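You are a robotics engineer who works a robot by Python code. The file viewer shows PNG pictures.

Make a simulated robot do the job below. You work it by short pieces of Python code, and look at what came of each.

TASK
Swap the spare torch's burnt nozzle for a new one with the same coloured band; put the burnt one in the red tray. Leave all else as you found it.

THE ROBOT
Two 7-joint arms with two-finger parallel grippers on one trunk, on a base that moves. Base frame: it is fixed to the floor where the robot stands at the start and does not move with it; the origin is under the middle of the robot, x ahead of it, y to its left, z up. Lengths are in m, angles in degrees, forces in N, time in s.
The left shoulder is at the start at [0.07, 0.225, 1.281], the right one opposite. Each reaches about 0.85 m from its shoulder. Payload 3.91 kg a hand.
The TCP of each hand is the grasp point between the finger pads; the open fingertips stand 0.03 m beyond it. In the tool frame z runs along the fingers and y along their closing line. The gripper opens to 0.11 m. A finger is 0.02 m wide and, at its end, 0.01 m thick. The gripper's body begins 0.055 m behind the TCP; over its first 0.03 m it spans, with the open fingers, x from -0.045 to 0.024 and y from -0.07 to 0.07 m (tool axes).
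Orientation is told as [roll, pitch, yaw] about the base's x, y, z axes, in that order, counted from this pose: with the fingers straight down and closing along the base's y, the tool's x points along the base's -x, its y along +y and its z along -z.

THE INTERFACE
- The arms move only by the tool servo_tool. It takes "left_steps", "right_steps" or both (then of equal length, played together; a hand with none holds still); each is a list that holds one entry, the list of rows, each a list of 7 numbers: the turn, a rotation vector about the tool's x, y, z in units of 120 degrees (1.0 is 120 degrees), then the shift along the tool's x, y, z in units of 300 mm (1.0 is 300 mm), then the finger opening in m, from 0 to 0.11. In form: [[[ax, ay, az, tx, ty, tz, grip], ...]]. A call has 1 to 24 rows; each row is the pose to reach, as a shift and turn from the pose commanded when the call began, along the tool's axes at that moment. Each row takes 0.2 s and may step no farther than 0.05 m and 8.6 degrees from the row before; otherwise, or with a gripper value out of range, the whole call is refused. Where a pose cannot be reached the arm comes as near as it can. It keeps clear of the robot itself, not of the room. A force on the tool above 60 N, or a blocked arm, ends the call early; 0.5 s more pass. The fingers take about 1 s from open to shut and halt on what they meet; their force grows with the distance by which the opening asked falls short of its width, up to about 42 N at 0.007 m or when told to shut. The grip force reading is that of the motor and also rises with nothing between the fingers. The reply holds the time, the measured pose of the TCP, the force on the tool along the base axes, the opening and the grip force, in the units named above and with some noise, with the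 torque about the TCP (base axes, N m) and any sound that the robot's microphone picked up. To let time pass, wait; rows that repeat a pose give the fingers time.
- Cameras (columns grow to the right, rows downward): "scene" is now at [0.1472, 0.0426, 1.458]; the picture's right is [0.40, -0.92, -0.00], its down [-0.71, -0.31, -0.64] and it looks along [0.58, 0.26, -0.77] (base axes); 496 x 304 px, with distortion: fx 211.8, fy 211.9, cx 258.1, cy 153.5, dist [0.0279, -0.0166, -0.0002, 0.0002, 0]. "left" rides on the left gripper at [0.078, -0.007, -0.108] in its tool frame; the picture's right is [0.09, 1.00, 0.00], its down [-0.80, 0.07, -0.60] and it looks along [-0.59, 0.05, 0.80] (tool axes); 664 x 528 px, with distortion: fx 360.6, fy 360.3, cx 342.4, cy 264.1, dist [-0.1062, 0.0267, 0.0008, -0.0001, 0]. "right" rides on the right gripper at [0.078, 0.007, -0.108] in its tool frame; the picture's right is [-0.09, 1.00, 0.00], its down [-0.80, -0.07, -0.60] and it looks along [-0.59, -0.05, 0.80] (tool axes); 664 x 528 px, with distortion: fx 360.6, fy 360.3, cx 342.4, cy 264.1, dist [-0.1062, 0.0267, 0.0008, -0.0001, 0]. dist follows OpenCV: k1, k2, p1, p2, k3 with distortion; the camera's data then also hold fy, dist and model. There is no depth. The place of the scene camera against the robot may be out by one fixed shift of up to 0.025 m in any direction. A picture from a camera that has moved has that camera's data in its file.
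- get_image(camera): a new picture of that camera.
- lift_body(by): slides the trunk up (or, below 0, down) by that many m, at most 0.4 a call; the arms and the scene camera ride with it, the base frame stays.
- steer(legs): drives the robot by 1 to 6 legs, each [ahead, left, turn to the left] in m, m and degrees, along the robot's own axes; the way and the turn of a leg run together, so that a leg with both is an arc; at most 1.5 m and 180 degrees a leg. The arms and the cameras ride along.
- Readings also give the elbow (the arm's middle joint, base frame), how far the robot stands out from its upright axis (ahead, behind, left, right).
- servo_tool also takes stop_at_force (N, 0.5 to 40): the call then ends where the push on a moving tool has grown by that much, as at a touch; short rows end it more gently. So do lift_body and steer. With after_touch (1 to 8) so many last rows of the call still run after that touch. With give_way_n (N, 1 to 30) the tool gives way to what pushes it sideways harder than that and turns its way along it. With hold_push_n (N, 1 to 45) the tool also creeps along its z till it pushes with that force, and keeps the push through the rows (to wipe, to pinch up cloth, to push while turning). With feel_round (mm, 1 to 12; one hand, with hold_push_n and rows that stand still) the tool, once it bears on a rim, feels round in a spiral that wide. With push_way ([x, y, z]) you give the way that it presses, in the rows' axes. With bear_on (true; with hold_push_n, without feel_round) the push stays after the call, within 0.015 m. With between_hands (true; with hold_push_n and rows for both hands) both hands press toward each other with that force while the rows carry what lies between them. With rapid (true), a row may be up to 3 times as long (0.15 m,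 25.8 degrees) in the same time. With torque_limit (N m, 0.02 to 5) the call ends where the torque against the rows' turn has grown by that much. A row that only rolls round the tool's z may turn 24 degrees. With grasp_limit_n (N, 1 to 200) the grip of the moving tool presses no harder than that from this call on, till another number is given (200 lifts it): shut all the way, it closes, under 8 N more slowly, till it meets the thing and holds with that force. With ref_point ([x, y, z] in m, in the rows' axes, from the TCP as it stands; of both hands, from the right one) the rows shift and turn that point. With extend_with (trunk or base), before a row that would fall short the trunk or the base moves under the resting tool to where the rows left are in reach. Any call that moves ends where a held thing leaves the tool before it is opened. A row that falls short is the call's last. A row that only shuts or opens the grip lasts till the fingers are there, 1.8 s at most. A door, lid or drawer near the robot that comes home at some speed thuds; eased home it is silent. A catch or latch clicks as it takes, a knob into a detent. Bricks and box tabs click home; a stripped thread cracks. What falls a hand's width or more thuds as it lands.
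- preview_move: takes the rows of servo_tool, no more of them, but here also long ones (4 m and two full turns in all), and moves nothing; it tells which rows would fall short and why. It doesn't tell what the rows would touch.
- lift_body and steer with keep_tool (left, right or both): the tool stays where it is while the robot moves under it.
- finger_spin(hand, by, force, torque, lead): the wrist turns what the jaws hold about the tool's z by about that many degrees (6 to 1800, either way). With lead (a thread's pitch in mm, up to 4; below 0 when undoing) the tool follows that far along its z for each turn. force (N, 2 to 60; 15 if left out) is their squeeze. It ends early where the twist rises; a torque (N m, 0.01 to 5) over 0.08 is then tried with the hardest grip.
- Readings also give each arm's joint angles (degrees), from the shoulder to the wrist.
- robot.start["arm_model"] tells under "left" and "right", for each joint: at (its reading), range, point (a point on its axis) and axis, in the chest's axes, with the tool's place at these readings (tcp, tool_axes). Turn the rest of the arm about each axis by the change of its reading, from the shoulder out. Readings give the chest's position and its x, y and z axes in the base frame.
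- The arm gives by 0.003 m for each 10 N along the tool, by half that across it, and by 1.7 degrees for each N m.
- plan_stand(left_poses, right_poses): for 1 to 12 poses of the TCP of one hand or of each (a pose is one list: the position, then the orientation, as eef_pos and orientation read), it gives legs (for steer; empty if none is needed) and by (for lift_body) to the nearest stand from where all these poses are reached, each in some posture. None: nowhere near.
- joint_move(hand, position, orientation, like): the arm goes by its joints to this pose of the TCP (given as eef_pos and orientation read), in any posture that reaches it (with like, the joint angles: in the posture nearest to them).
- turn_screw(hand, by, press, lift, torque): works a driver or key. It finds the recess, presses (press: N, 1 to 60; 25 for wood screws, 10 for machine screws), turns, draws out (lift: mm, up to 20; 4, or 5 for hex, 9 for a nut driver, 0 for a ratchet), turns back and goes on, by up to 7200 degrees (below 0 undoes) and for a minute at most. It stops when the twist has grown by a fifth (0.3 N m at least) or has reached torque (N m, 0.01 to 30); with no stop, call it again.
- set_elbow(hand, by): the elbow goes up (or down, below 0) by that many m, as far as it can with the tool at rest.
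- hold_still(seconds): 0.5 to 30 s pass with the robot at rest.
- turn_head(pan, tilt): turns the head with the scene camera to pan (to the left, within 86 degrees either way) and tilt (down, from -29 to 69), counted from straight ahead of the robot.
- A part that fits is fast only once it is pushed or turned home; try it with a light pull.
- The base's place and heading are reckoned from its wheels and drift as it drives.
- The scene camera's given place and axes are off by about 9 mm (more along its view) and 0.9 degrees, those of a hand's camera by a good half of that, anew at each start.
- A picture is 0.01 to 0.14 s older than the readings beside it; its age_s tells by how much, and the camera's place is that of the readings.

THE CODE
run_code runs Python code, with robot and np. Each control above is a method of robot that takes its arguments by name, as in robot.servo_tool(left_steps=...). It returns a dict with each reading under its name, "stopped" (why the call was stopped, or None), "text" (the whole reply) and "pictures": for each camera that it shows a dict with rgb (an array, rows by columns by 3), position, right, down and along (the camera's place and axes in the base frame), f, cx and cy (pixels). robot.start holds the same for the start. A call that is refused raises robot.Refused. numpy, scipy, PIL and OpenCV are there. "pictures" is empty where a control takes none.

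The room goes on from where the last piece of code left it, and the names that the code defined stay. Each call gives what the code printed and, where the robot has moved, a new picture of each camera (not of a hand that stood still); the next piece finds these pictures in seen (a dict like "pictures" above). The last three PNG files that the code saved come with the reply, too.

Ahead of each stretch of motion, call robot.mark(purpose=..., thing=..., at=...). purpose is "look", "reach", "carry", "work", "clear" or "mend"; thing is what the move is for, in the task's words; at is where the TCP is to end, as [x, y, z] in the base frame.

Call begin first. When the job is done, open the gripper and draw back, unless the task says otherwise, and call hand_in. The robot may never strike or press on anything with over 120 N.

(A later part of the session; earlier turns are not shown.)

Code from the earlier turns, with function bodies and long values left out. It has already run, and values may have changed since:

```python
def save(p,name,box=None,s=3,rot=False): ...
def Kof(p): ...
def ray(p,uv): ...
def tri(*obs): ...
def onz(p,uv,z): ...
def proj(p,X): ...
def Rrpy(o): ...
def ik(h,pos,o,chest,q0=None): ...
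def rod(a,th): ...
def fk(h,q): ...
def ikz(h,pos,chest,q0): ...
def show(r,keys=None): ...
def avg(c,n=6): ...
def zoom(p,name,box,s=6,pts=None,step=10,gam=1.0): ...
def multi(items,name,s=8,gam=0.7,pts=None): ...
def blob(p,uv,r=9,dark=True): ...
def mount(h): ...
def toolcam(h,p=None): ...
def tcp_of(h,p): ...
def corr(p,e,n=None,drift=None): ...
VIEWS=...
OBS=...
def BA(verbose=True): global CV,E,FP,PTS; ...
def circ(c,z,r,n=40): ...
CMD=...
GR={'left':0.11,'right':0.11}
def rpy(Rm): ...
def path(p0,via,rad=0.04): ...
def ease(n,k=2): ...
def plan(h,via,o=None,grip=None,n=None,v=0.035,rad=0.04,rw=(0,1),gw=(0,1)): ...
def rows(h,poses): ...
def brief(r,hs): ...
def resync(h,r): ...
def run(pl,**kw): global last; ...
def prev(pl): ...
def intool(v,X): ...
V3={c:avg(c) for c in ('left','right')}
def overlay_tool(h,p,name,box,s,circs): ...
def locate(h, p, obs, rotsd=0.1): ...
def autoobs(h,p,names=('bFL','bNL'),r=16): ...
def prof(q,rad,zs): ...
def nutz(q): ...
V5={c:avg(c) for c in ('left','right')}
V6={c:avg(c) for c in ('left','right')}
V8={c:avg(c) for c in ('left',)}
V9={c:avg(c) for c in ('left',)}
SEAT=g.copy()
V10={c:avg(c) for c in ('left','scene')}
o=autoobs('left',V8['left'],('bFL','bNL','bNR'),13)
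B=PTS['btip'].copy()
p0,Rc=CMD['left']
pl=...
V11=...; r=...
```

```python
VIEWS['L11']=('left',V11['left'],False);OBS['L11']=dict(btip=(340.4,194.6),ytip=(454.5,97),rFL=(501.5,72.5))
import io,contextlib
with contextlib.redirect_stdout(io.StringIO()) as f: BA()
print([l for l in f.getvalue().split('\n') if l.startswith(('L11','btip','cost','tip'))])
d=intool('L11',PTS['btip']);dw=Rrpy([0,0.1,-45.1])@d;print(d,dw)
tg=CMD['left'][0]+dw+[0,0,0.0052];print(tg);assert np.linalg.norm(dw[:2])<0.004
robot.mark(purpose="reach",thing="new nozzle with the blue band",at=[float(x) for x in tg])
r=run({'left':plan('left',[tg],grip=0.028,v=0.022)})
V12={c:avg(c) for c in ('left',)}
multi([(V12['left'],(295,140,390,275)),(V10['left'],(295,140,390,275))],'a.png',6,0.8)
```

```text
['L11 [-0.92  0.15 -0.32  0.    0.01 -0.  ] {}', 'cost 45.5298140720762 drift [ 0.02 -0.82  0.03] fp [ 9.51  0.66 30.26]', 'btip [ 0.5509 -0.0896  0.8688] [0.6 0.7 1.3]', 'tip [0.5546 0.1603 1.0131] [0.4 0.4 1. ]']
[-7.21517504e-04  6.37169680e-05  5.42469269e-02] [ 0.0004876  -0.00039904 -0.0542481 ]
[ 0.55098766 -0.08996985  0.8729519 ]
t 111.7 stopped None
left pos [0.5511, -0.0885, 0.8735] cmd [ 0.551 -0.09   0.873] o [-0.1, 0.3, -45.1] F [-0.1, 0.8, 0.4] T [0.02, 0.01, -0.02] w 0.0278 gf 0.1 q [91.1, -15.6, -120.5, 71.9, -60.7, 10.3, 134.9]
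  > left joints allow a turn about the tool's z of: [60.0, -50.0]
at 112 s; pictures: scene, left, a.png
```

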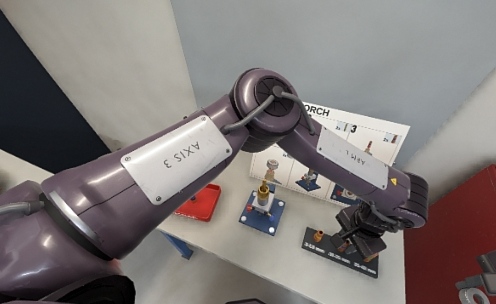

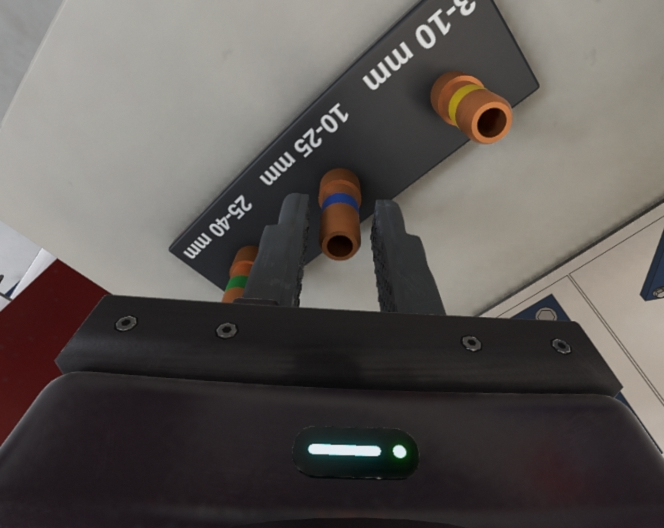

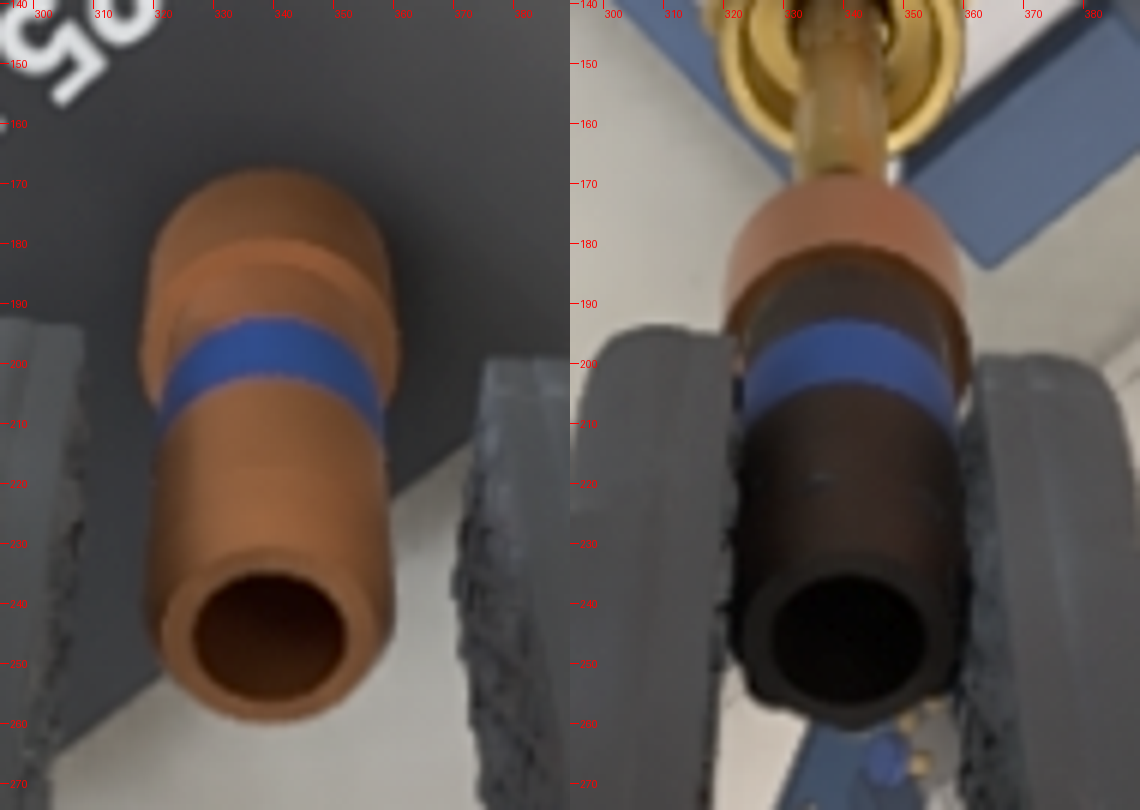

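```python
p0,Rc=CMD['left']
r=run({'left':[(p0,Rc,0.0)]*2},grasp_limit_n=25)
assert 0.014<r['left_width']<0.018
robot.mark(purpose="carry",thing="new blue-band nozzle to the torch",at=[float(x) for x in SEAT])
r=run({'left':plan('left',[p0+[0,0,0.03]],n=4)},stop_at_force=10)
assert not r['stopped'] and abs(r['left_wrist_force'][2])<3
pl=plan('left',[[p0[0],p0[1],1.05],[0.553,0.03,1.125],[SEAT[0],SEAT[1],1.112]],[0.1,0.1,-45],rad=0.07,v=0.04)
assert 'every row' in robot.preview_move(left_steps=rows('left',pl))['text']
r=run({'left':pl})
V13={c:avg(c) for c in ('left',)}
multi([(V13['left'],(295,100,390,275)),(V10['left'],(295,100,390,275))],'a.png',6,0.8)
```

```text
t 113.5 stopped None
left pos [0.5509, -0.0883, 0.8732] cmd [ 0.551 -0.09   0.873] o [-0.4, 0.0, -45.1] F [-0.4, 0.2, 0.2] T [0.0, 0.0, -0.04] w 0.0156 gf 23.1 q [91.0, -15.3, -120.4, 72.3, -60.5, 9.9, 134.9]
  > left_mean force: [-0.02, 0.23, 0.03]
  > right_mean force: [0.09, -0.24, -0.76]
  > left joints allow a turn about the tool's z of: [60.0, -50.0]
t 115.1 stopped None
left pos [0.5505, -0.0897, 0.9048] cmd [ 0.551 -0.09   0.903] o [-0.4, 0.0, -45.1] F [-0.5, -0.6, -0.2] T [0.02, 0.0, -0.01] w 0.0156 gf 23.2 q [94.3, -13.9, -117.2, 75.1, -63.2, 11.0, 135.6]
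  > left joints allow a turn about the tool's z of: [70.0, -50.0]
t 118.3 stopped None
left pos [0.5549, 0.1623, 1.1127] cmd [0.5547 0.1606 1.112 ] o [-0.4, 0.1, -45.1] F [-0.5, -0.4, -0.5] T [0.02, -0.02, -0.02] w 0.0156 gf 23.3 q [130.9, 34.2, -118.4, 117.3, -71.3, 27.8, 124.3]
  > left joints allow a turn about the tool's z of: [300.0, -50.0]
at 118 s; pictures: scene, left, a.png
```

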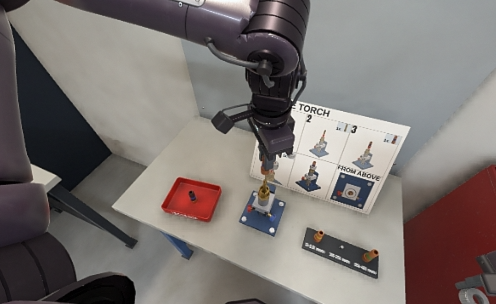

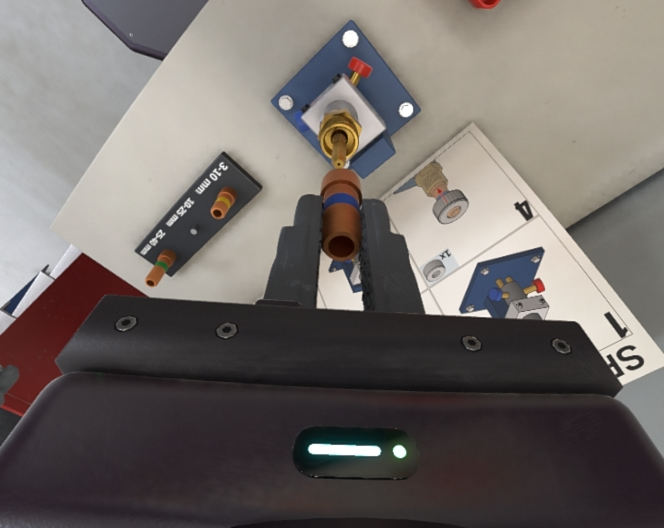

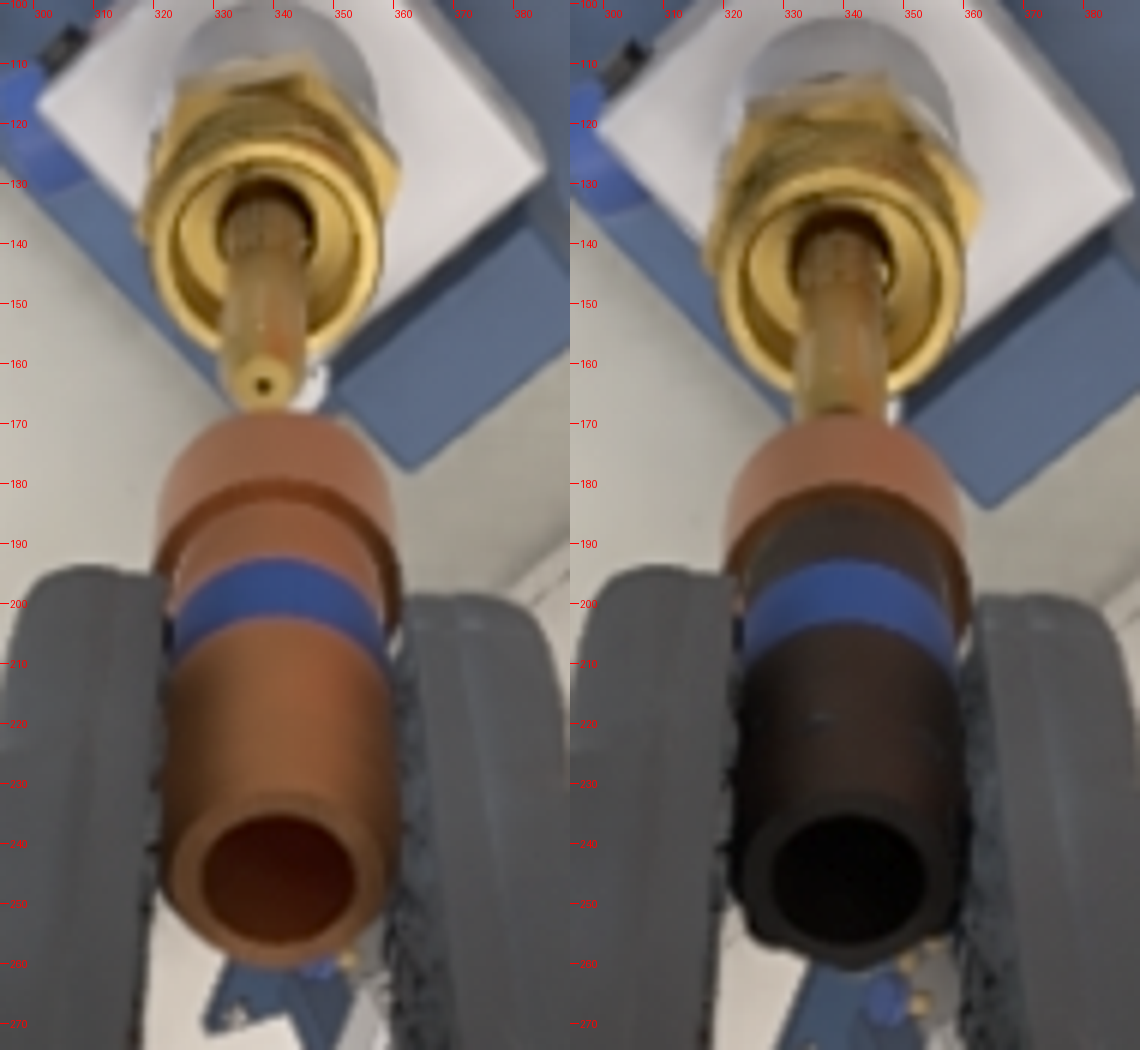

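```python
o=autoobs('left',V9['left'],('bFL','bNL','bNR'),13);o['tip']=(339.8,243.7);q9,t9,R9=locate('left',V9['left'],o)
o=dict(OBS['L10']);o.update(cNR=(298.7,121),cFL=(389,131.8),pFR=(364.2,185));q10,t10,R10=locate('left',V10['left'],o)
o=autoobs('left',V13['left'],('bFL','bNL','bNR'),11);o.update(cNR=(300.2,117),cFL=(386,127.6),pFR=(362.7,178.6),ytip=blob(V13['left'],(217,213),4));q13,t13,R13=locate('left',V13['left'],o)
print('insert tip',onz(q13,(338.3,163.8),PTS['tip'][2]),PTS['tip'])
print('head',onz(q13,(338.8,141.8),0.969),onz(q10,(339.7,147.2),0.969))
m=corr(toolcam('left'),E['left'])
print('new top',onz(m,(340.8,245.8),0.005),'old top',onz(m,(340.9,245.9),0.005))
print('new bottom edge',onz(m,(340.2,167.6),0.063),'old',onz(m,(339.9,168.7),0.063))
```

```text
tcp [0.5552 0.1602 1.0196] [  0.06   0.34 -44.92] n [-0.48  0.29 -1.19  0.04  0.08 -0.03] cost 2.5
tcp [0.5553 0.16   1.0952] [ -0.07   0.27 -44.98] n [-0.32 -0.32 -0.04  0.11 -0.02 -0.06] cost 6.6
tcp [0.5545 0.162  1.1132] [ -0.24   0.1  -45.12] n [ 0.75 -1.    0.21  0.03  0.03 -0.01] cost 4.6
insert tip [0.5545 0.16   1.0131] [0.55456546 0.16027797 1.01314488]
head [0.5544 0.1602 0.969 ] [0.5542 0.1604 0.969 ]
new top [0.0004 0.     0.005 ] old top [0.0004 0.0001 0.005 ]
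new bottom edge [ 0.0102 -0.0009  0.063 ] old [ 0.0096 -0.001   0.063 ]
at 118 s; pictures: none, as the robot has not moved
```

```python
p0,Rc=CMD['left'];OFFL=p0-t13
xy=np.array([0.5546,0.1601])+OFFL[:2]
robot.mark(purpose="carry",thing="new blue-band nozzle: seat it in the torch",at=[0.5546,0.1602,1.02])
r=run({'left':plan('left',[[*xy,1.084+OFFL[2]]],[0.38,0.05,-45],n=3)})
V14={c:avg(c,3) for c in ('left',)}
o=autoobs('left',V14['left'],('bFL','bNL','bNR'),11);q14,t14,R14=locate('left',V14['left'],o)
bot=t14+R14@[0.0002,0,0.063];print('bottom',bot)
if np.linalg.norm(bot[:2]-[0.5545,0.1602])<0.0013:
    r=run({'left':plan('left',[[*xy,1.016+OFFL[2]]],n=18)},stop_at_force=4)
V15={c:avg(c) for c in ('left',)}
multi([(V14['left'],(295,100,390,275)),(V15['left'],(295,100,390,275)),(V9['left'],(295,100,390,275))],'a.png',5,0.8)
```

```text
t 119.1 stopped None
left pos [0.5538, 0.1608, 1.0833] cmd [0.5547 0.1586 1.0828] o [0.2, 0.0, -45.1] F [-0.1, 0.5, -0.6] T [0.05, 0.01, -0.02] w 0.0156 gf 23.2 q [128.1, 33.2, -120.6, 118.1, -68.2, 23.4, 125.9]
  > left joints allow a turn about the tool's z of: [300.0, -50.0]
tcp [0.5547 0.161  1.0838] [ 1.700e-01  1.000e-02 -4.512e+01] n [-0.47 -0.39 -0.52 -0.02  0.04  0.02] cost 0.7
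bottom [0.55466576 0.16125741 1.02078352]
t 123.3 stopped stopped in row 18 (left hand): the force on the tool changed by as much as was asked; the commanded pose now lies on the row's line, as far along as the tool got
left pos [0.5542, 0.16, 1.0202] cmd [0.5542 0.16   1.0202] o [0.2, 0.0, -45.1] F [-0.5, 0.4, -0.5] T [0.01, 0.02, 0.0] w 0.0156 gf 23.3 q [120.5, 31.4, -124.7, 117.2, -62.8, 14.7, 126.5]
  > left joints allow a turn about the tool's z of: [300.0, -50.0]
  > stopped in row 18 (left hand): the force on the tool changed by as much as was asked; the commanded pose now lies on the row's line, as far along as the tool got
at 123 s; pictures: scene, left, a.png
```

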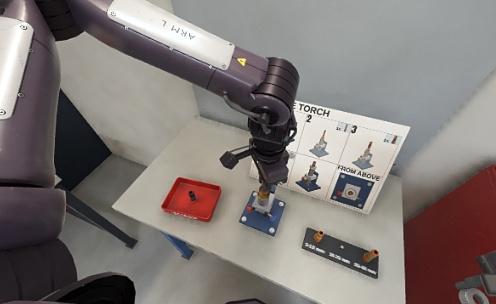

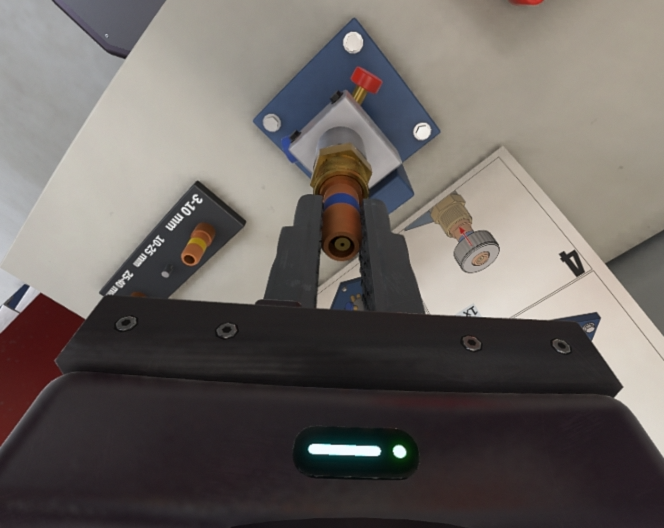

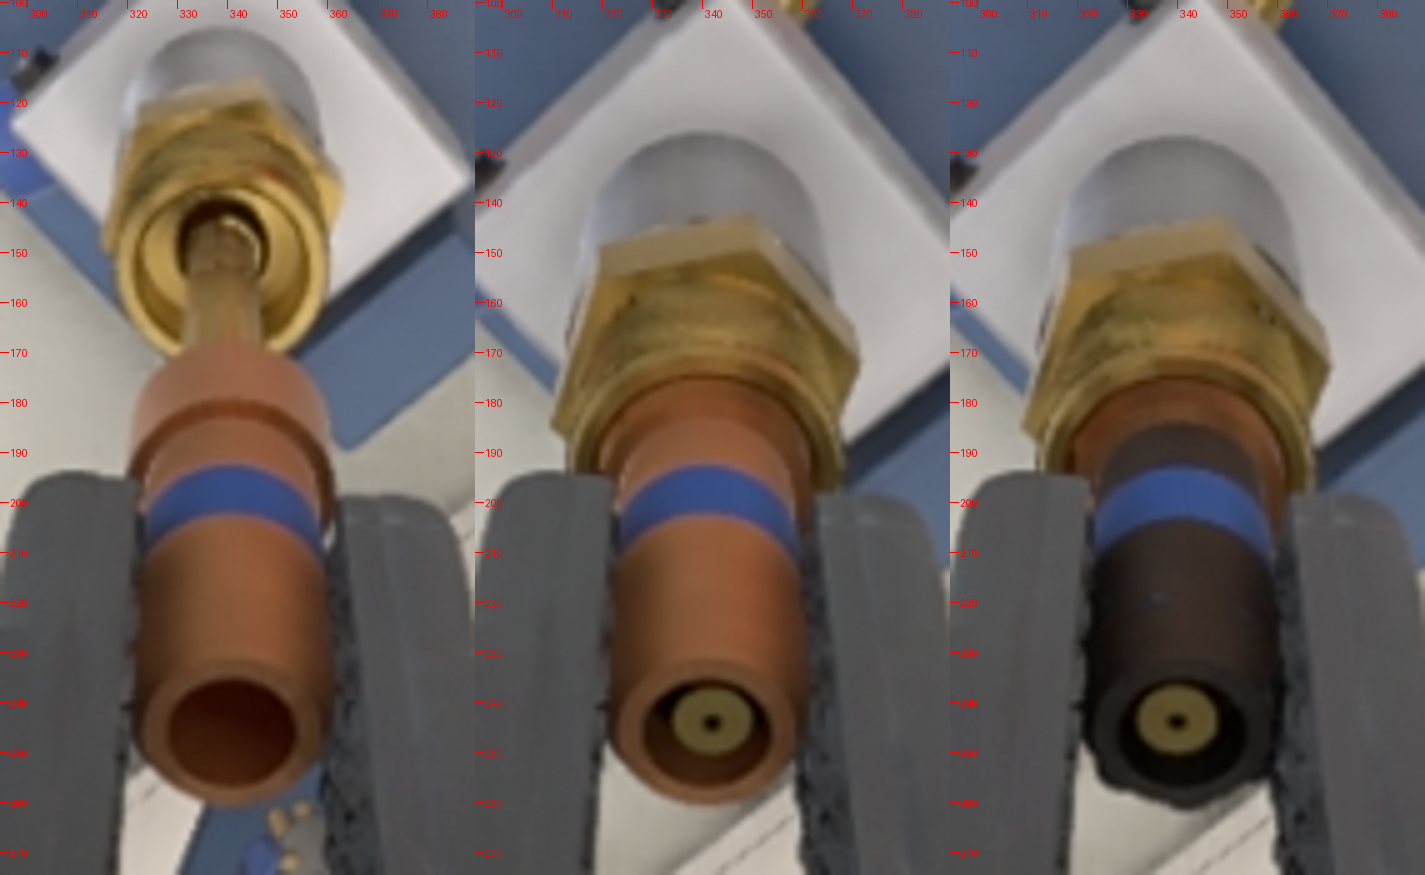

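```python
robot.mark(purpose="clear",thing="new nozzle in the torch",at=[0.555,0.425,1.16])
p0,Rc=CMD['left']
r=run({'left':[(p0,Rc,0.036)]*2});assert r['left_width']>0.03
pl=plan('left',[[p0[0],p0[1],1.11],[0.555,0.425,1.16]],[0,0,-22],grip=0.11,n=11,rad=0.045,rw=(0.25,1),gw=(0.2,1))
pr=plan('right',[[0.51,-0.1,1.085],[0.5545,0.1595,1.075]],[0,0,-22],rad=0.1,n=14,rw=(0.3,1))
pr=[(CMD['right'][0],CMD['right'][1],GR['right'])]*3+pr;pl=pl+[pl[-1]]*(len(pr)-len(pl))
t=robot.preview_move(left_steps=rows('left',pl),right_steps=rows('right',pr))['text'];print(t)
if 'every row' in t:
    robot.mark(purpose="carry",thing="nozzle nut back onto the torch",at=[0.5545,0.1602,0.994])
    r=run({'left':pl,'right':pr})
    V16={c:avg(c) for c in ('left','right')}
    multi([(V16['right'],(285,100,400,290)),(V6['right'],(285,100,400,290))],'a.png',5,0.9)
```

```text
t 124.2 stopped None
left pos [0.5544, 0.1605, 1.02] cmd [0.5542 0.16   1.0202] o [0.1, 0.1, -45.1] F [-0.3, -0.9, 0.5] T [0.02, 0.0, 0.02] w 0.0355 gf 0.1 q [120.4, 31.4, -124.8, 117.1, -62.9, 14.8, 126.4]
  > left_mean force: [0.02, -0.18, 0.21]
  > right_mean force: [-0.12, 0.13, -0.59]
  > left joints allow a turn about the tool's z of: [300.0, -50.0]
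left hand would fall short: row 9, 10, 11, 12, 13, 14, 15, 16, 17 (row 9: joint 3, 5 at its end (1 is at the shoulder); short by 0.005 m and 0.0 degrees; another posture of the arm reaches the last pose; with extend_with the robot looks for a place from which the rows are in reach)
at 124 s; pictures: scene, left
```

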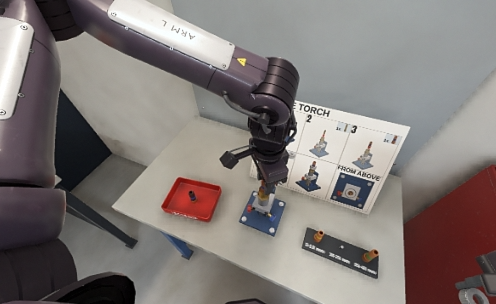

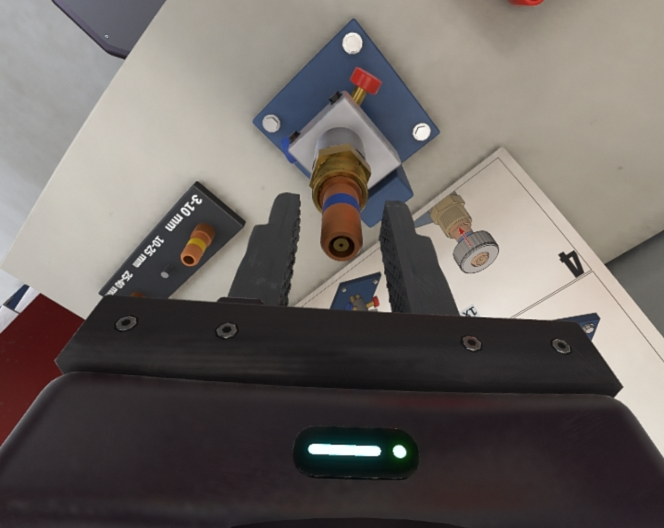

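```python
p0,Rc=CMD['left']
for rest in ([0.53,0.425,1.11],[0.52,0.425,1.085],[0.52,0.425,1.06],[0.52,0.425,1.03]):
    pl=plan('left',[[p0[0],p0[1],1.10],rest],[0,0,-30],grip=0.11,n=11,rad=0.04,rw=(0.25,1),gw=(0.2,1));pl=pl+[pl[-1]]*(len(pr)-len(pl))
    t=robot.preview_move(left_steps=rows('left',pl),right_steps=rows('right',pr))['text'];print(rest,t[:120])
    if 'every row' in t: break
if 'every row' in t:
    robot.mark(purpose="carry",thing="nozzle nut back onto the torch",at=[0.5545,0.1602,0.994])
    r=run({'left':pl,'right':pr})
    V16={c:avg(c) for c in ('left','right')}
    multi([(V16['right'],(285,100,400,290)),(V6['right'],(285,100,400,290))],'a.png',5,0.9)
```

```text
[0.53, 0.425, 1.11] left hand would fall short: row 9, 10, 11, 12, 13, 14, 15, 16, 17 (row 9: joint 3, 5 at its end (1 is at the shoulder); 
[0.52, 0.425, 1.085] left hand would fall short: row 10, 11, 12, 13, 14, 15, 16, 17 (row 10: joint 3, 5 at its end (1 is at the shoulder); sh
[0.52, 0.425, 1.06] left hand would fall short: row 10, 11, 12, 13, 14, 15, 16, 17 (row 10: joint 3, 5 at its end (1 is at the shoulder); sh
[0.52, 0.425, 1.03] every row is in reach
t 128.8 stopped None
left pos [0.52, 0.4262, 1.0273] cmd [0.52  0.425 1.03 ] o [-0.3, -0.1, -29.9] F [0.6, 0.0, -0.6] T [0.02, -0.01, -0.02] w 0.1098 gf 0.1 q [139.7, 80.1, -141.5, 116.0, -84.4, 5.9, 92.8]
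right pos [0.5507, 0.1598, 1.0777] cmd [0.5545 0.1595 1.075 ] o [0.1, 0.3, -21.9] F [-0.2, 0.5, -0.6] T [-0.02, 0.0, -0.02] w 0.0365 gf 41.3 q [120.9, -10.9, -111.2, 85.0, -64.6, 32.4, -150.6]
  > left joints allow a turn about the tool's z of: [260.0, -80.0]
  > right joints allow a turn about the tool's z of: [330.0, -30.0]
at 129 s; pictures: scene, right, left, a.png
```

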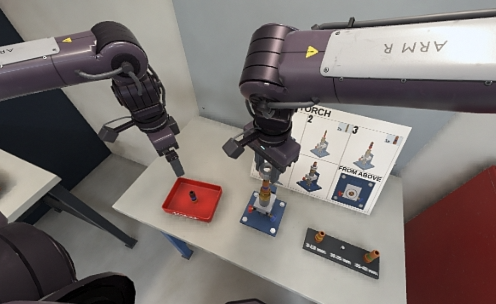

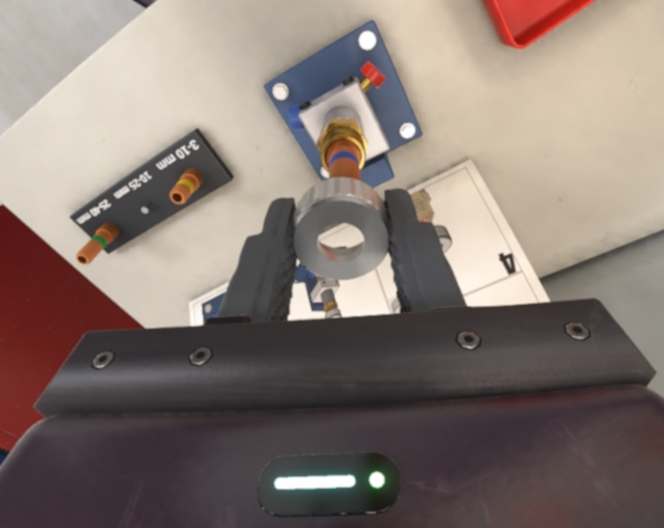

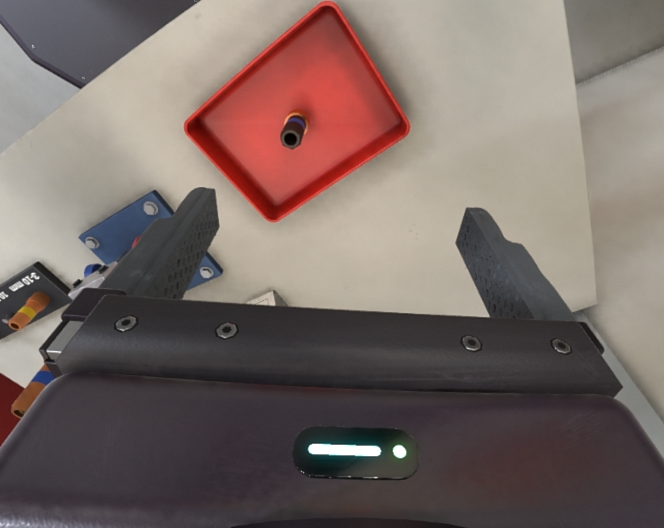

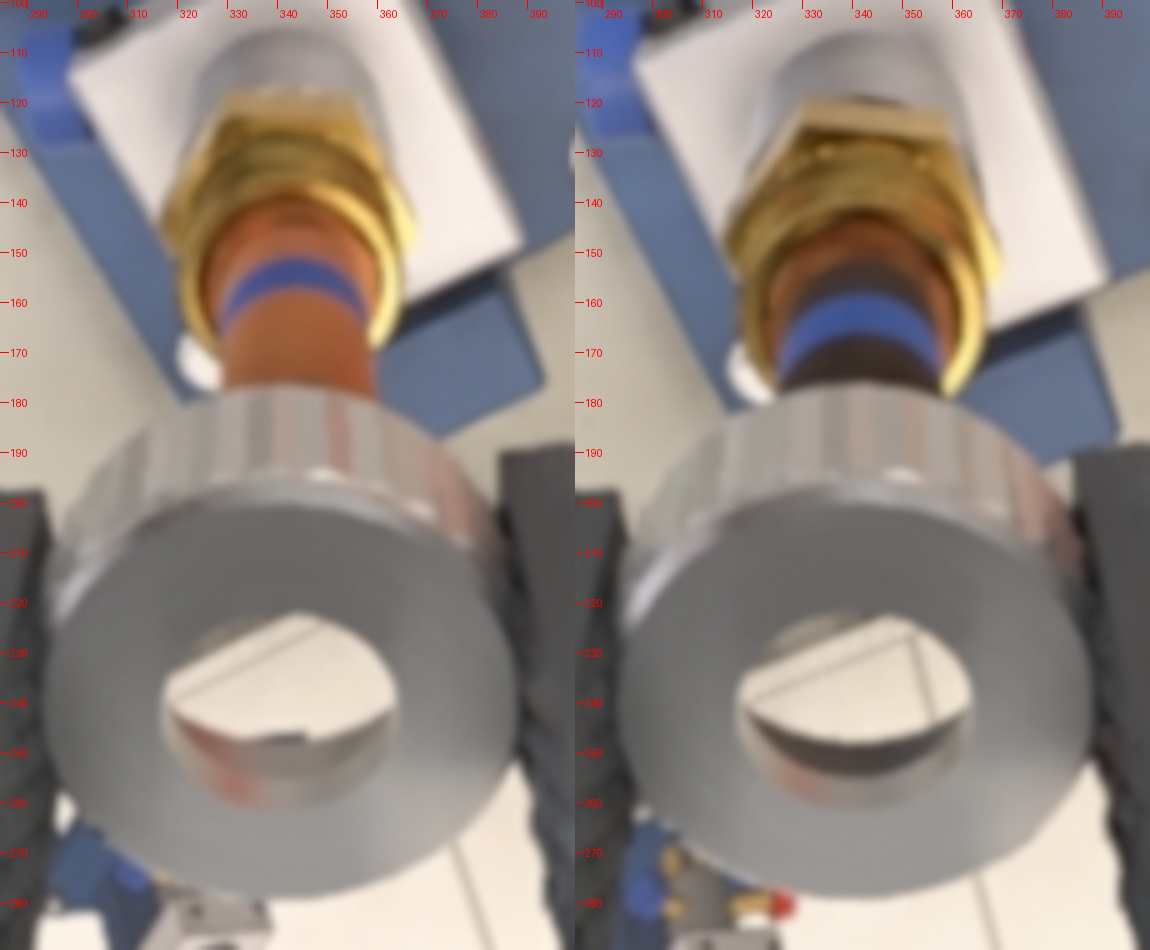

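```python
m=corr(toolcam('right'),E['right'])
q5,t5,R5=locate('right',V5['right'],OBS['R5'])
hole=onz(m,(340.3,241.8),0.0095);print('hole',hole,'at removal',t5+R5@hole, onz(m,(316.3,242),0.0095),onz(m,(364.3,240),0.0095))
o=autoobs('right',V16['right'],('bFL','bNL','bNR'),12);o.update(cNR=(297.8,114.3),cFL=(389.7,148.2),pFR=None,ytip=blob(V16['right'],(177,197),5));o.pop('pFR')
q16,t16,R16=locate('right',V16['right'],o)
AXIS=np.array([0.5545,0.1602])
print('hole now',t16+R16@hole)
dl=AXIS-(t16+R16@hole)[:2];print(dl);assert np.linalg.norm(dl)<0.006
p0,Rc=CMD['right'];OFFR=p0-t16
r=run({'right':plan('right',[p0+[*dl,-0.022],[*(p0[:2]+dl),1.036+OFFR[2]]],[-0.2,-0.3,-22],n=5,rad=0.01)})
V17={c:avg(c) for c in ('right',)}
o=autoobs('right',V17['right'],('bFL','bNL','bNR'),13);q17,t17,R17=locate('right',V17['right'],o);print('hole now',t17+R17@hole)
zoom(q17,'a.png',(280,90,410,290),5,pts=np.r_[np.array(list(PTS.values())),circ(AXIS,0.969,0.0135)])
```

```text
tcp [0.5542 0.1607 0.9967] [ -0.45   0.   -17.7 ] n [-0.29 -0.56 -0.56  0.03 -0.05  0.02] cost 0.9
hole [-0.0011 -0.0001  0.0095] at removal [0.55519123 0.16021777 0.98719644] [-0.0003 -0.0093  0.0095] [-0.0011  0.0091  0.0095]
tcp [0.5515 0.1594 1.077 ] [  0.22   0.34 -21.98] n [ 0.27 -0.49 -0.36  0.06  0.   -0.02] cost 4.3
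hole now [0.55248337 0.15890279 1.06745566]
[0.00201663 0.00129721]
t 130.1 stopped None
right pos [0.5538, 0.1609, 1.0349] cmd [0.5565 0.1608 1.034 ] o [0.0, -0.4, -21.8] F [-0.4, 0.3, -1.7] T [-0.03, -0.02, 0.0] w 0.0365 gf 41.3 q [116.6, -13.0, -114.6, 83.8, -61.9, 28.3, -150.0]
  > right joints allow a turn about the tool's z of: [330.0, -30.0]
tcp [0.5548 0.1617 1.0356] [ -0.03  -0.32 -21.85] n [-0.05 -0.41 -0.86 -0.01  0.   -0.03] cost 1.4
hole now [0.55579756 0.16114884 1.02607889]
at 130 s; pictures: scene, right, a.png
```

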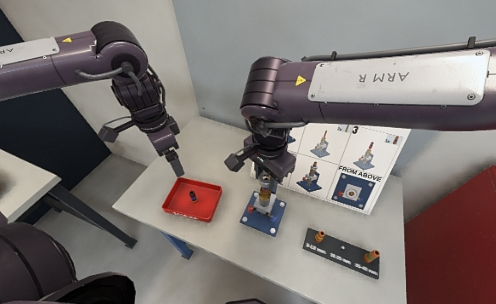

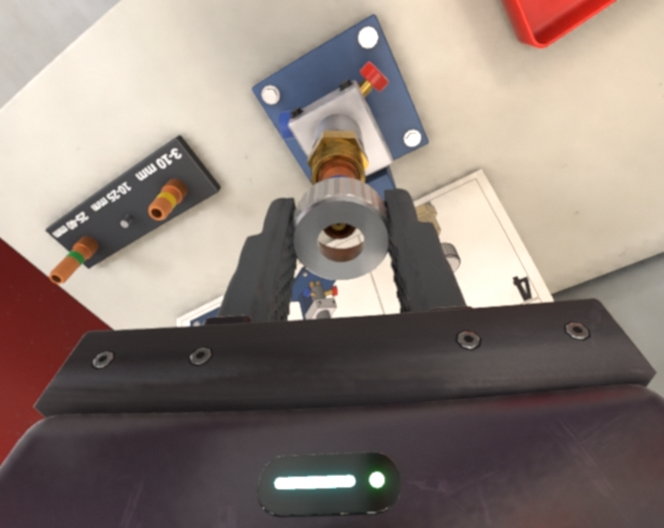

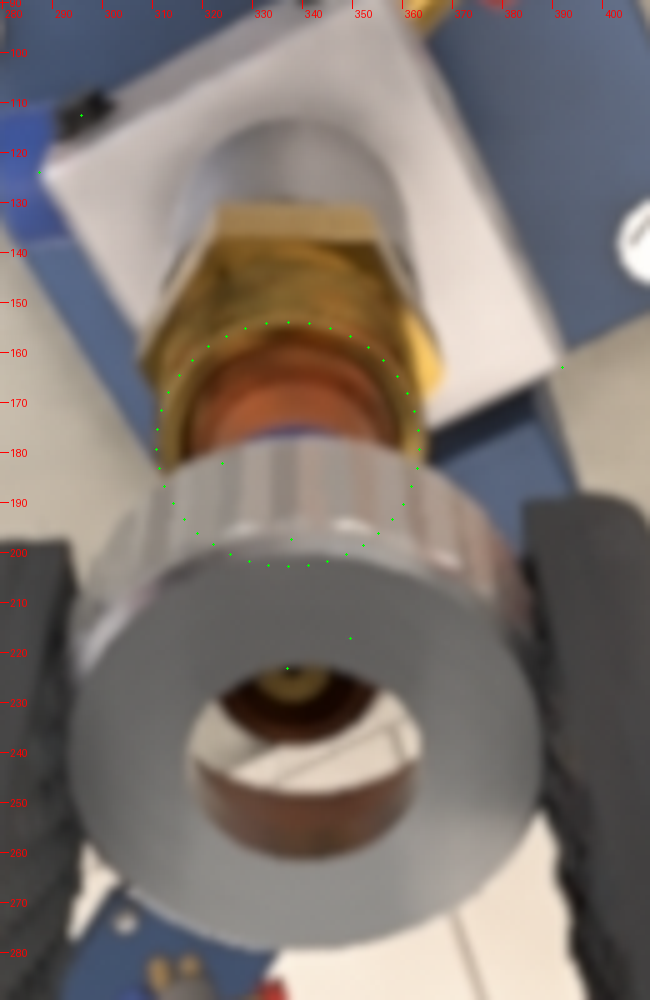

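```python
p0,Rc=CMD['right'];OFFR=p0-t17;dl=np.array([-0.0009,-0.0007])
robot.mark(purpose="carry",thing="nozzle nut down onto its thread",at=[0.554,0.1608,0.992])
r=run({'right':plan('right',[p0+[*dl,-0.004],[*(p0[:2]+dl),0.988+OFFR[2]]],[-0.4,-0.05,-22],n=14,rad=0.002,rw=(0,0.3))},stop_at_force=4)
V18={c:avg(c) for c in ('right',)}
o=autoobs('right',V18['right'],('bFL','bNL','bNR'),15);q18,t18,R18=locate('right',V18['right'],o);print('hole now',t18+R18@hole)
multi([(V18['right'],(285,130,400,320)),(V5['right'],(285,130,400,320))],'a.png',5,0.9)
```

```text
t 133.3 stopped stopped in row 14 (right hand): the force on the tool changed by as much as was asked; the commanded pose now lies on the row's line, as far along as the tool got
right pos [0.5533, 0.1608, 0.9921] cmd [0.5533 0.1608 0.9921] o [-0.4, 0.0, -21.8] F [1.0, 1.1, -0.5] T [0.02, 0.02, -0.02] w 0.0365 gf 41.2 q [111.7, -14.5, -118.2, 82.3, -59.1, 25.1, -149.8]
  > right joints allow a turn about the tool's z of: [330.0, -30.0]
  > stopped in row 14 (right hand): the force on the tool changed by as much as was asked; the commanded pose now lies on the row's line, as far along as the tool got
tcp [0.5545 0.1605 0.991 ] [ -0.41   0.08 -21.82] n [-0.3  -0.31 -1.78  0.    0.03 -0.04] cost 2.8
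hole now [0.55542189 0.15997918 0.98146361]
at 133 s; pictures: scene, right, a.png
```

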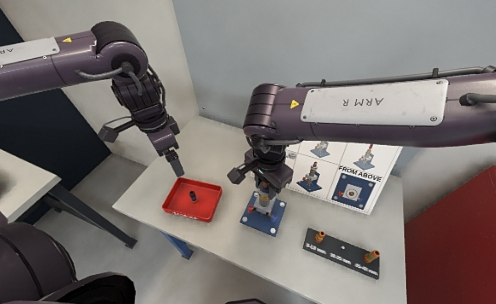

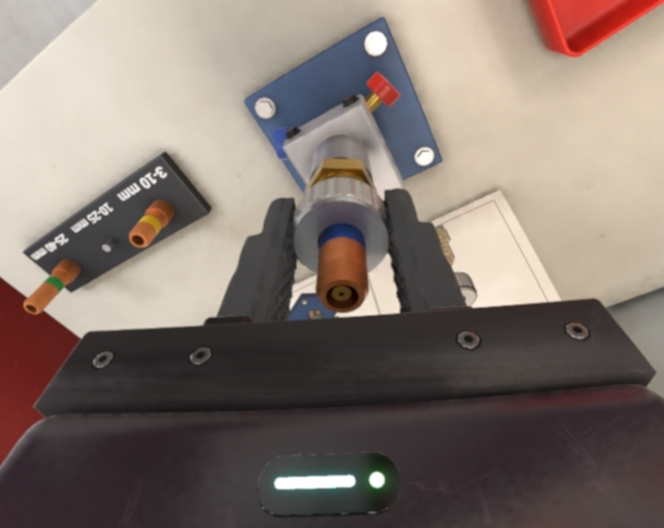

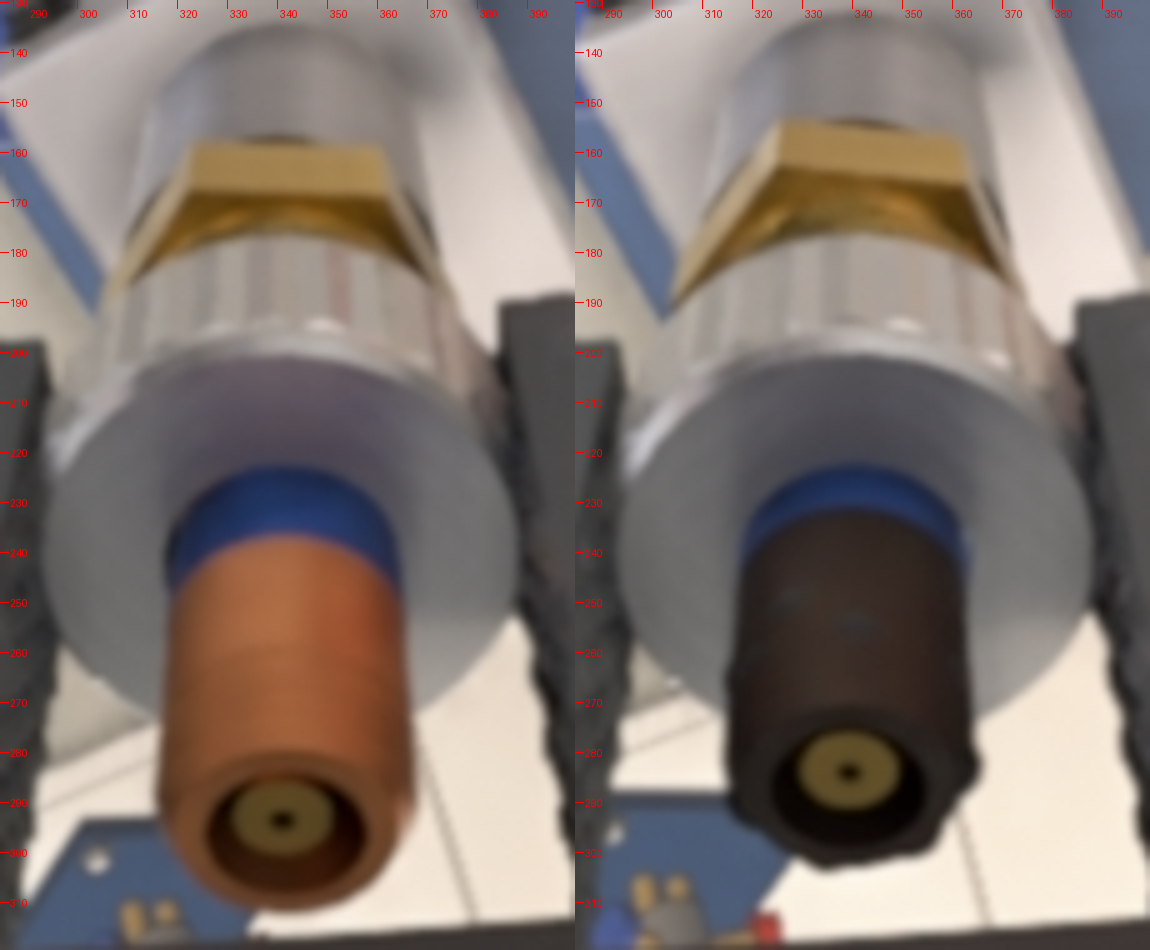

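```python
robot.mark(purpose="work",thing="nozzle nut: screw on",at=[0.5545,0.1603,0.985])
p0,Rc=CMD['right']
pl=[(p0,Rc@rod([0,0,1],np.radians(200*u)),0.029) for u in ease(12)]
r=run({'right':pl},hold_push_n=4,torque_limit=0.35)
V19={c:avg(c) for c in ('right',)}
multi([(V19['right'],(285,130,400,320)),(V18['right'],(285,130,400,320))],'a.png',5,0.9)
```

```text
t 136.2 stopped None
right pos [0.5546, 0.1604, 0.9909] cmd [0.5546 0.1604 0.9909] o [0.0, -0.2, 137.8] F [1.5, -3.0, 2.8] T [0.27, 0.02, 0.0] w 0.0365 gf 41.6 q [90.8, -9.5, -95.3, 74.9, -84.8, 2.1, 36.5]
  > right joints allow a turn about the tool's z of: [130.0, -210.0]
at 136 s; pictures: scene, right, a.png
```

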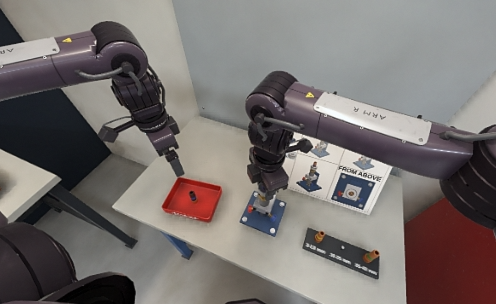

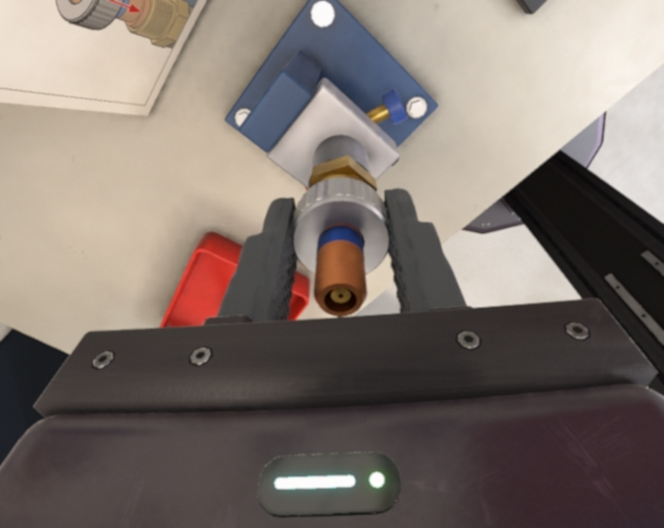

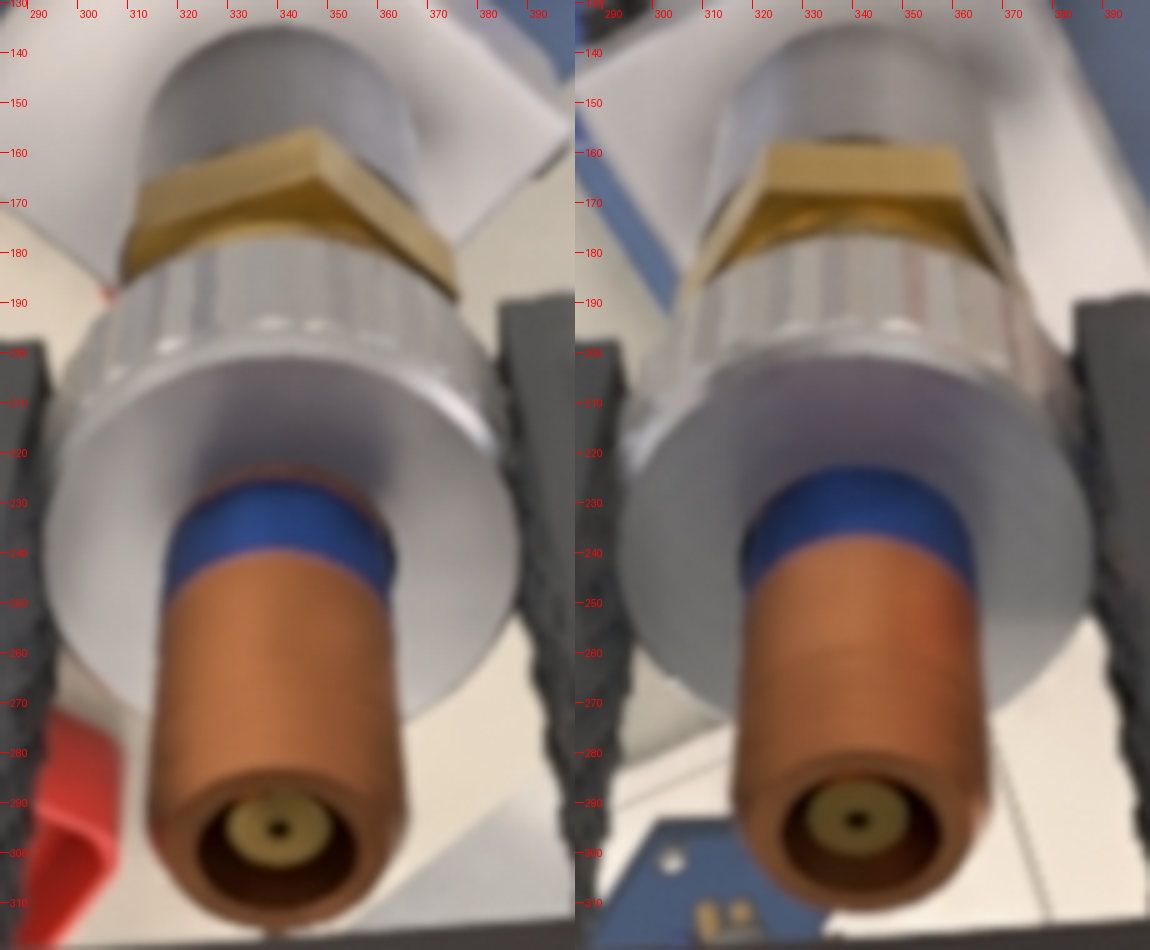

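```python
robot.mark(purpose="work",thing="nozzle nut: screw on hand tight",at=[0.5545,0.1603,0.985])
r=robot.finger_spin(hand='right',by=1700,force=20,torque=0.8,lead=1.5);brief(r,['right']);r20=r
V20={c:avg(c) for c in ('right',)}
multi([(V20['right'],(285,130,400,320)),(V3['right'],(285,130,400,320))],'a.png',5,0.9)
```

```text
t 201.7 stopped the twist at the wrist rose to the torque asked for
right pos [0.553, 0.1612, 0.9889] cmd [0.5546 0.1604 0.9909] o [0.2, 1.0, 95.0] F [-0.5, -0.1, 0.3] T [-0.01, -0.02, 0.0] w 0.0561 gf 0.1 q [92.9, -10.5, -98.3, 74.7, -83.0, 5.0, 80.1]
  > left_mean force: [0.0, -0.08, 0.17]
  > right_mean force: [0.76, -0.8, -0.26]
  > fingers rolled: 1307.0
  > strokes: 10
  > stopped: the twist at the wrist rose to the torque asked for
at 202 s; pictures: scene, right, a.png
```

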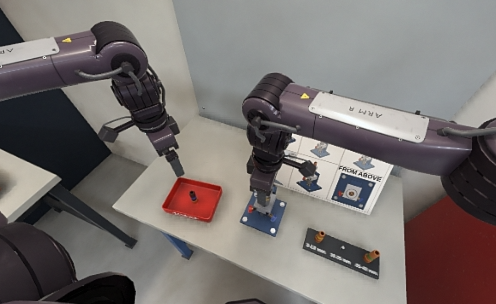

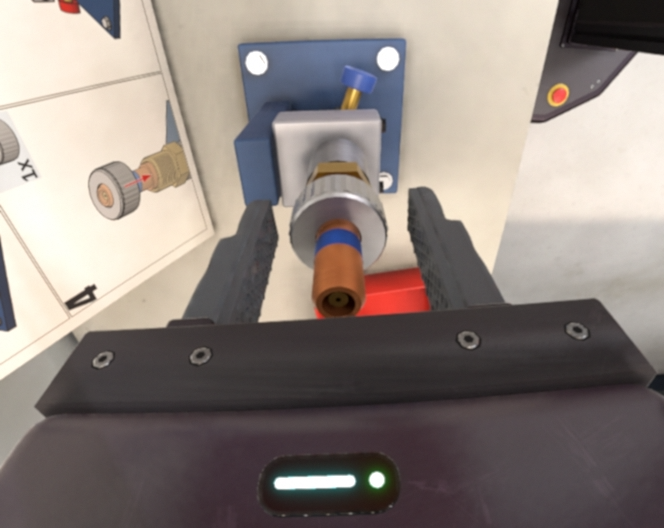

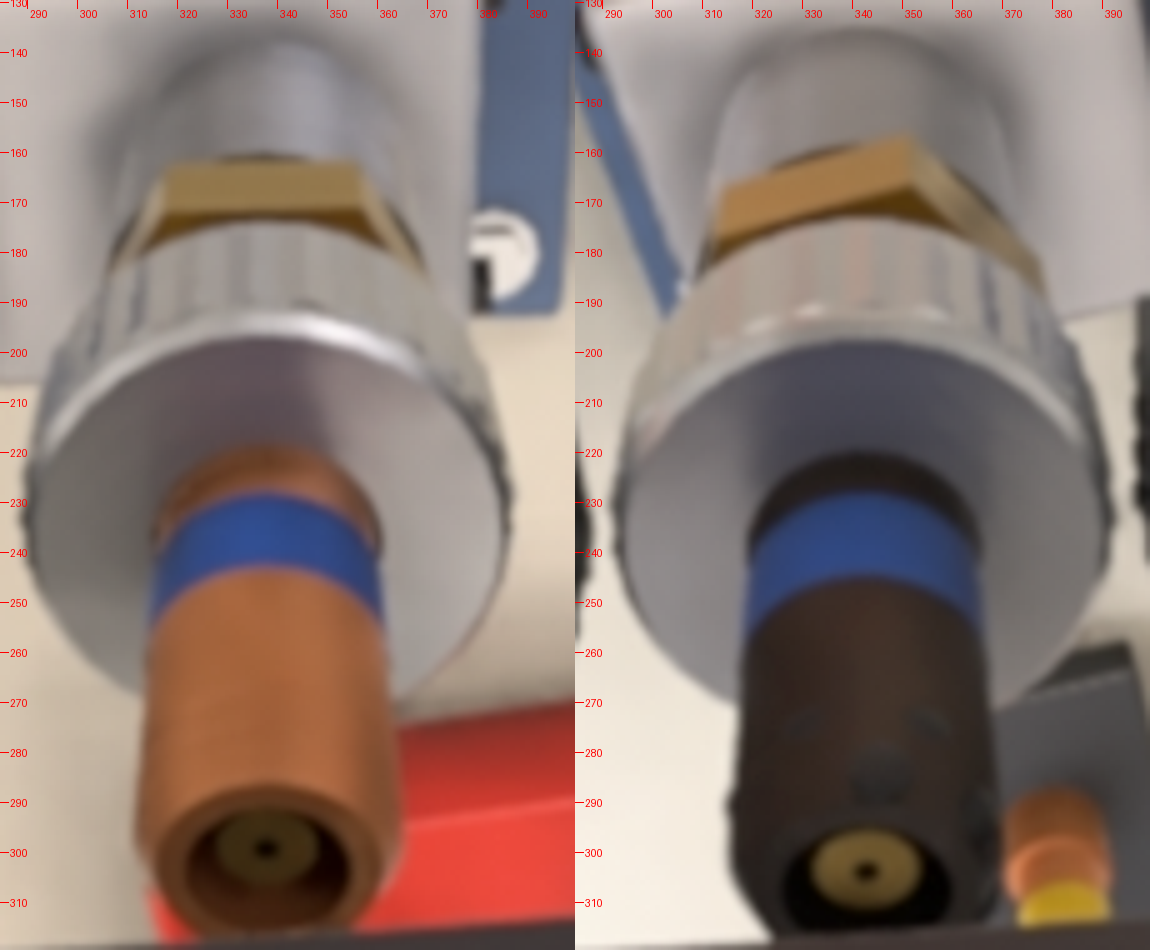

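```python
o=autoobs('right',V20['right'],('bFR','bNR'),16);o['tip']=(337.8,299.1);q20,t20,R20=locate('right',V20['right'],o)
q3,_,_=locate('right',V3['right'],OBS['R3']);a,b=nutz(q20),nutz(q3);print(a,b)
assert abs(a[1]-b[1])<0.0008
resync('right',r20);GR['right']=0.056;p0,Rc=CMD['right']
pr=plan('right',[[p0[0],p0[1],1.105],[0.47,-0.03,1.10]],[0,0,110],grip=0.11,rad=0.04,rw=(0.3,1),gw=(0.2,1))
t=robot.preview_move(right_steps=rows('right',pr))['text'];print(t)
if 'every row' in t:
    robot.mark(purpose="clear",thing="spare torch",at=[0.47,-0.03,1.10])
    r=run({'right':pr})
    VF={c:avg(c) for c in ('scene','left','right')}
    zoom(VF['scene'],'a.png',(150,85,420,290),5)
```

```text
tcp [0.5536 0.1599 0.9888] [ 0.24  0.84 95.01] n [-0.27 -1.34  0.   -0.   -0.06  0.04] cost 2.8
tcp [0.5537 0.1597 0.986 ] [ -0.16  -0.11 -99.86] n [0.05 0.25 1.04 0.07 0.07 0.01] cost 1.2
(np.float64(0.9605), np.float64(0.9784), np.float64(0.9848)) (np.float64(0.9606), np.float64(0.9785), np.float64(0.9776))
every row is in reach
t 204.4 stopped None
right pos [0.4712, -0.032, 1.0965] cmd [ 0.47 -0.03  1.1 ] o [0.0, -0.2, 110.0] F [0.6, -0.5, -0.1] T [0.05, -0.01, 0.0] w 0.1098 gf 0.1 q [126.1, 28.0, -107.1, 129.6, -69.6, 24.5, 81.2]
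  > right joints allow a turn about the tool's z of: [90.0, -260.0]
at 204 s; pictures: scene, right, a.png
```

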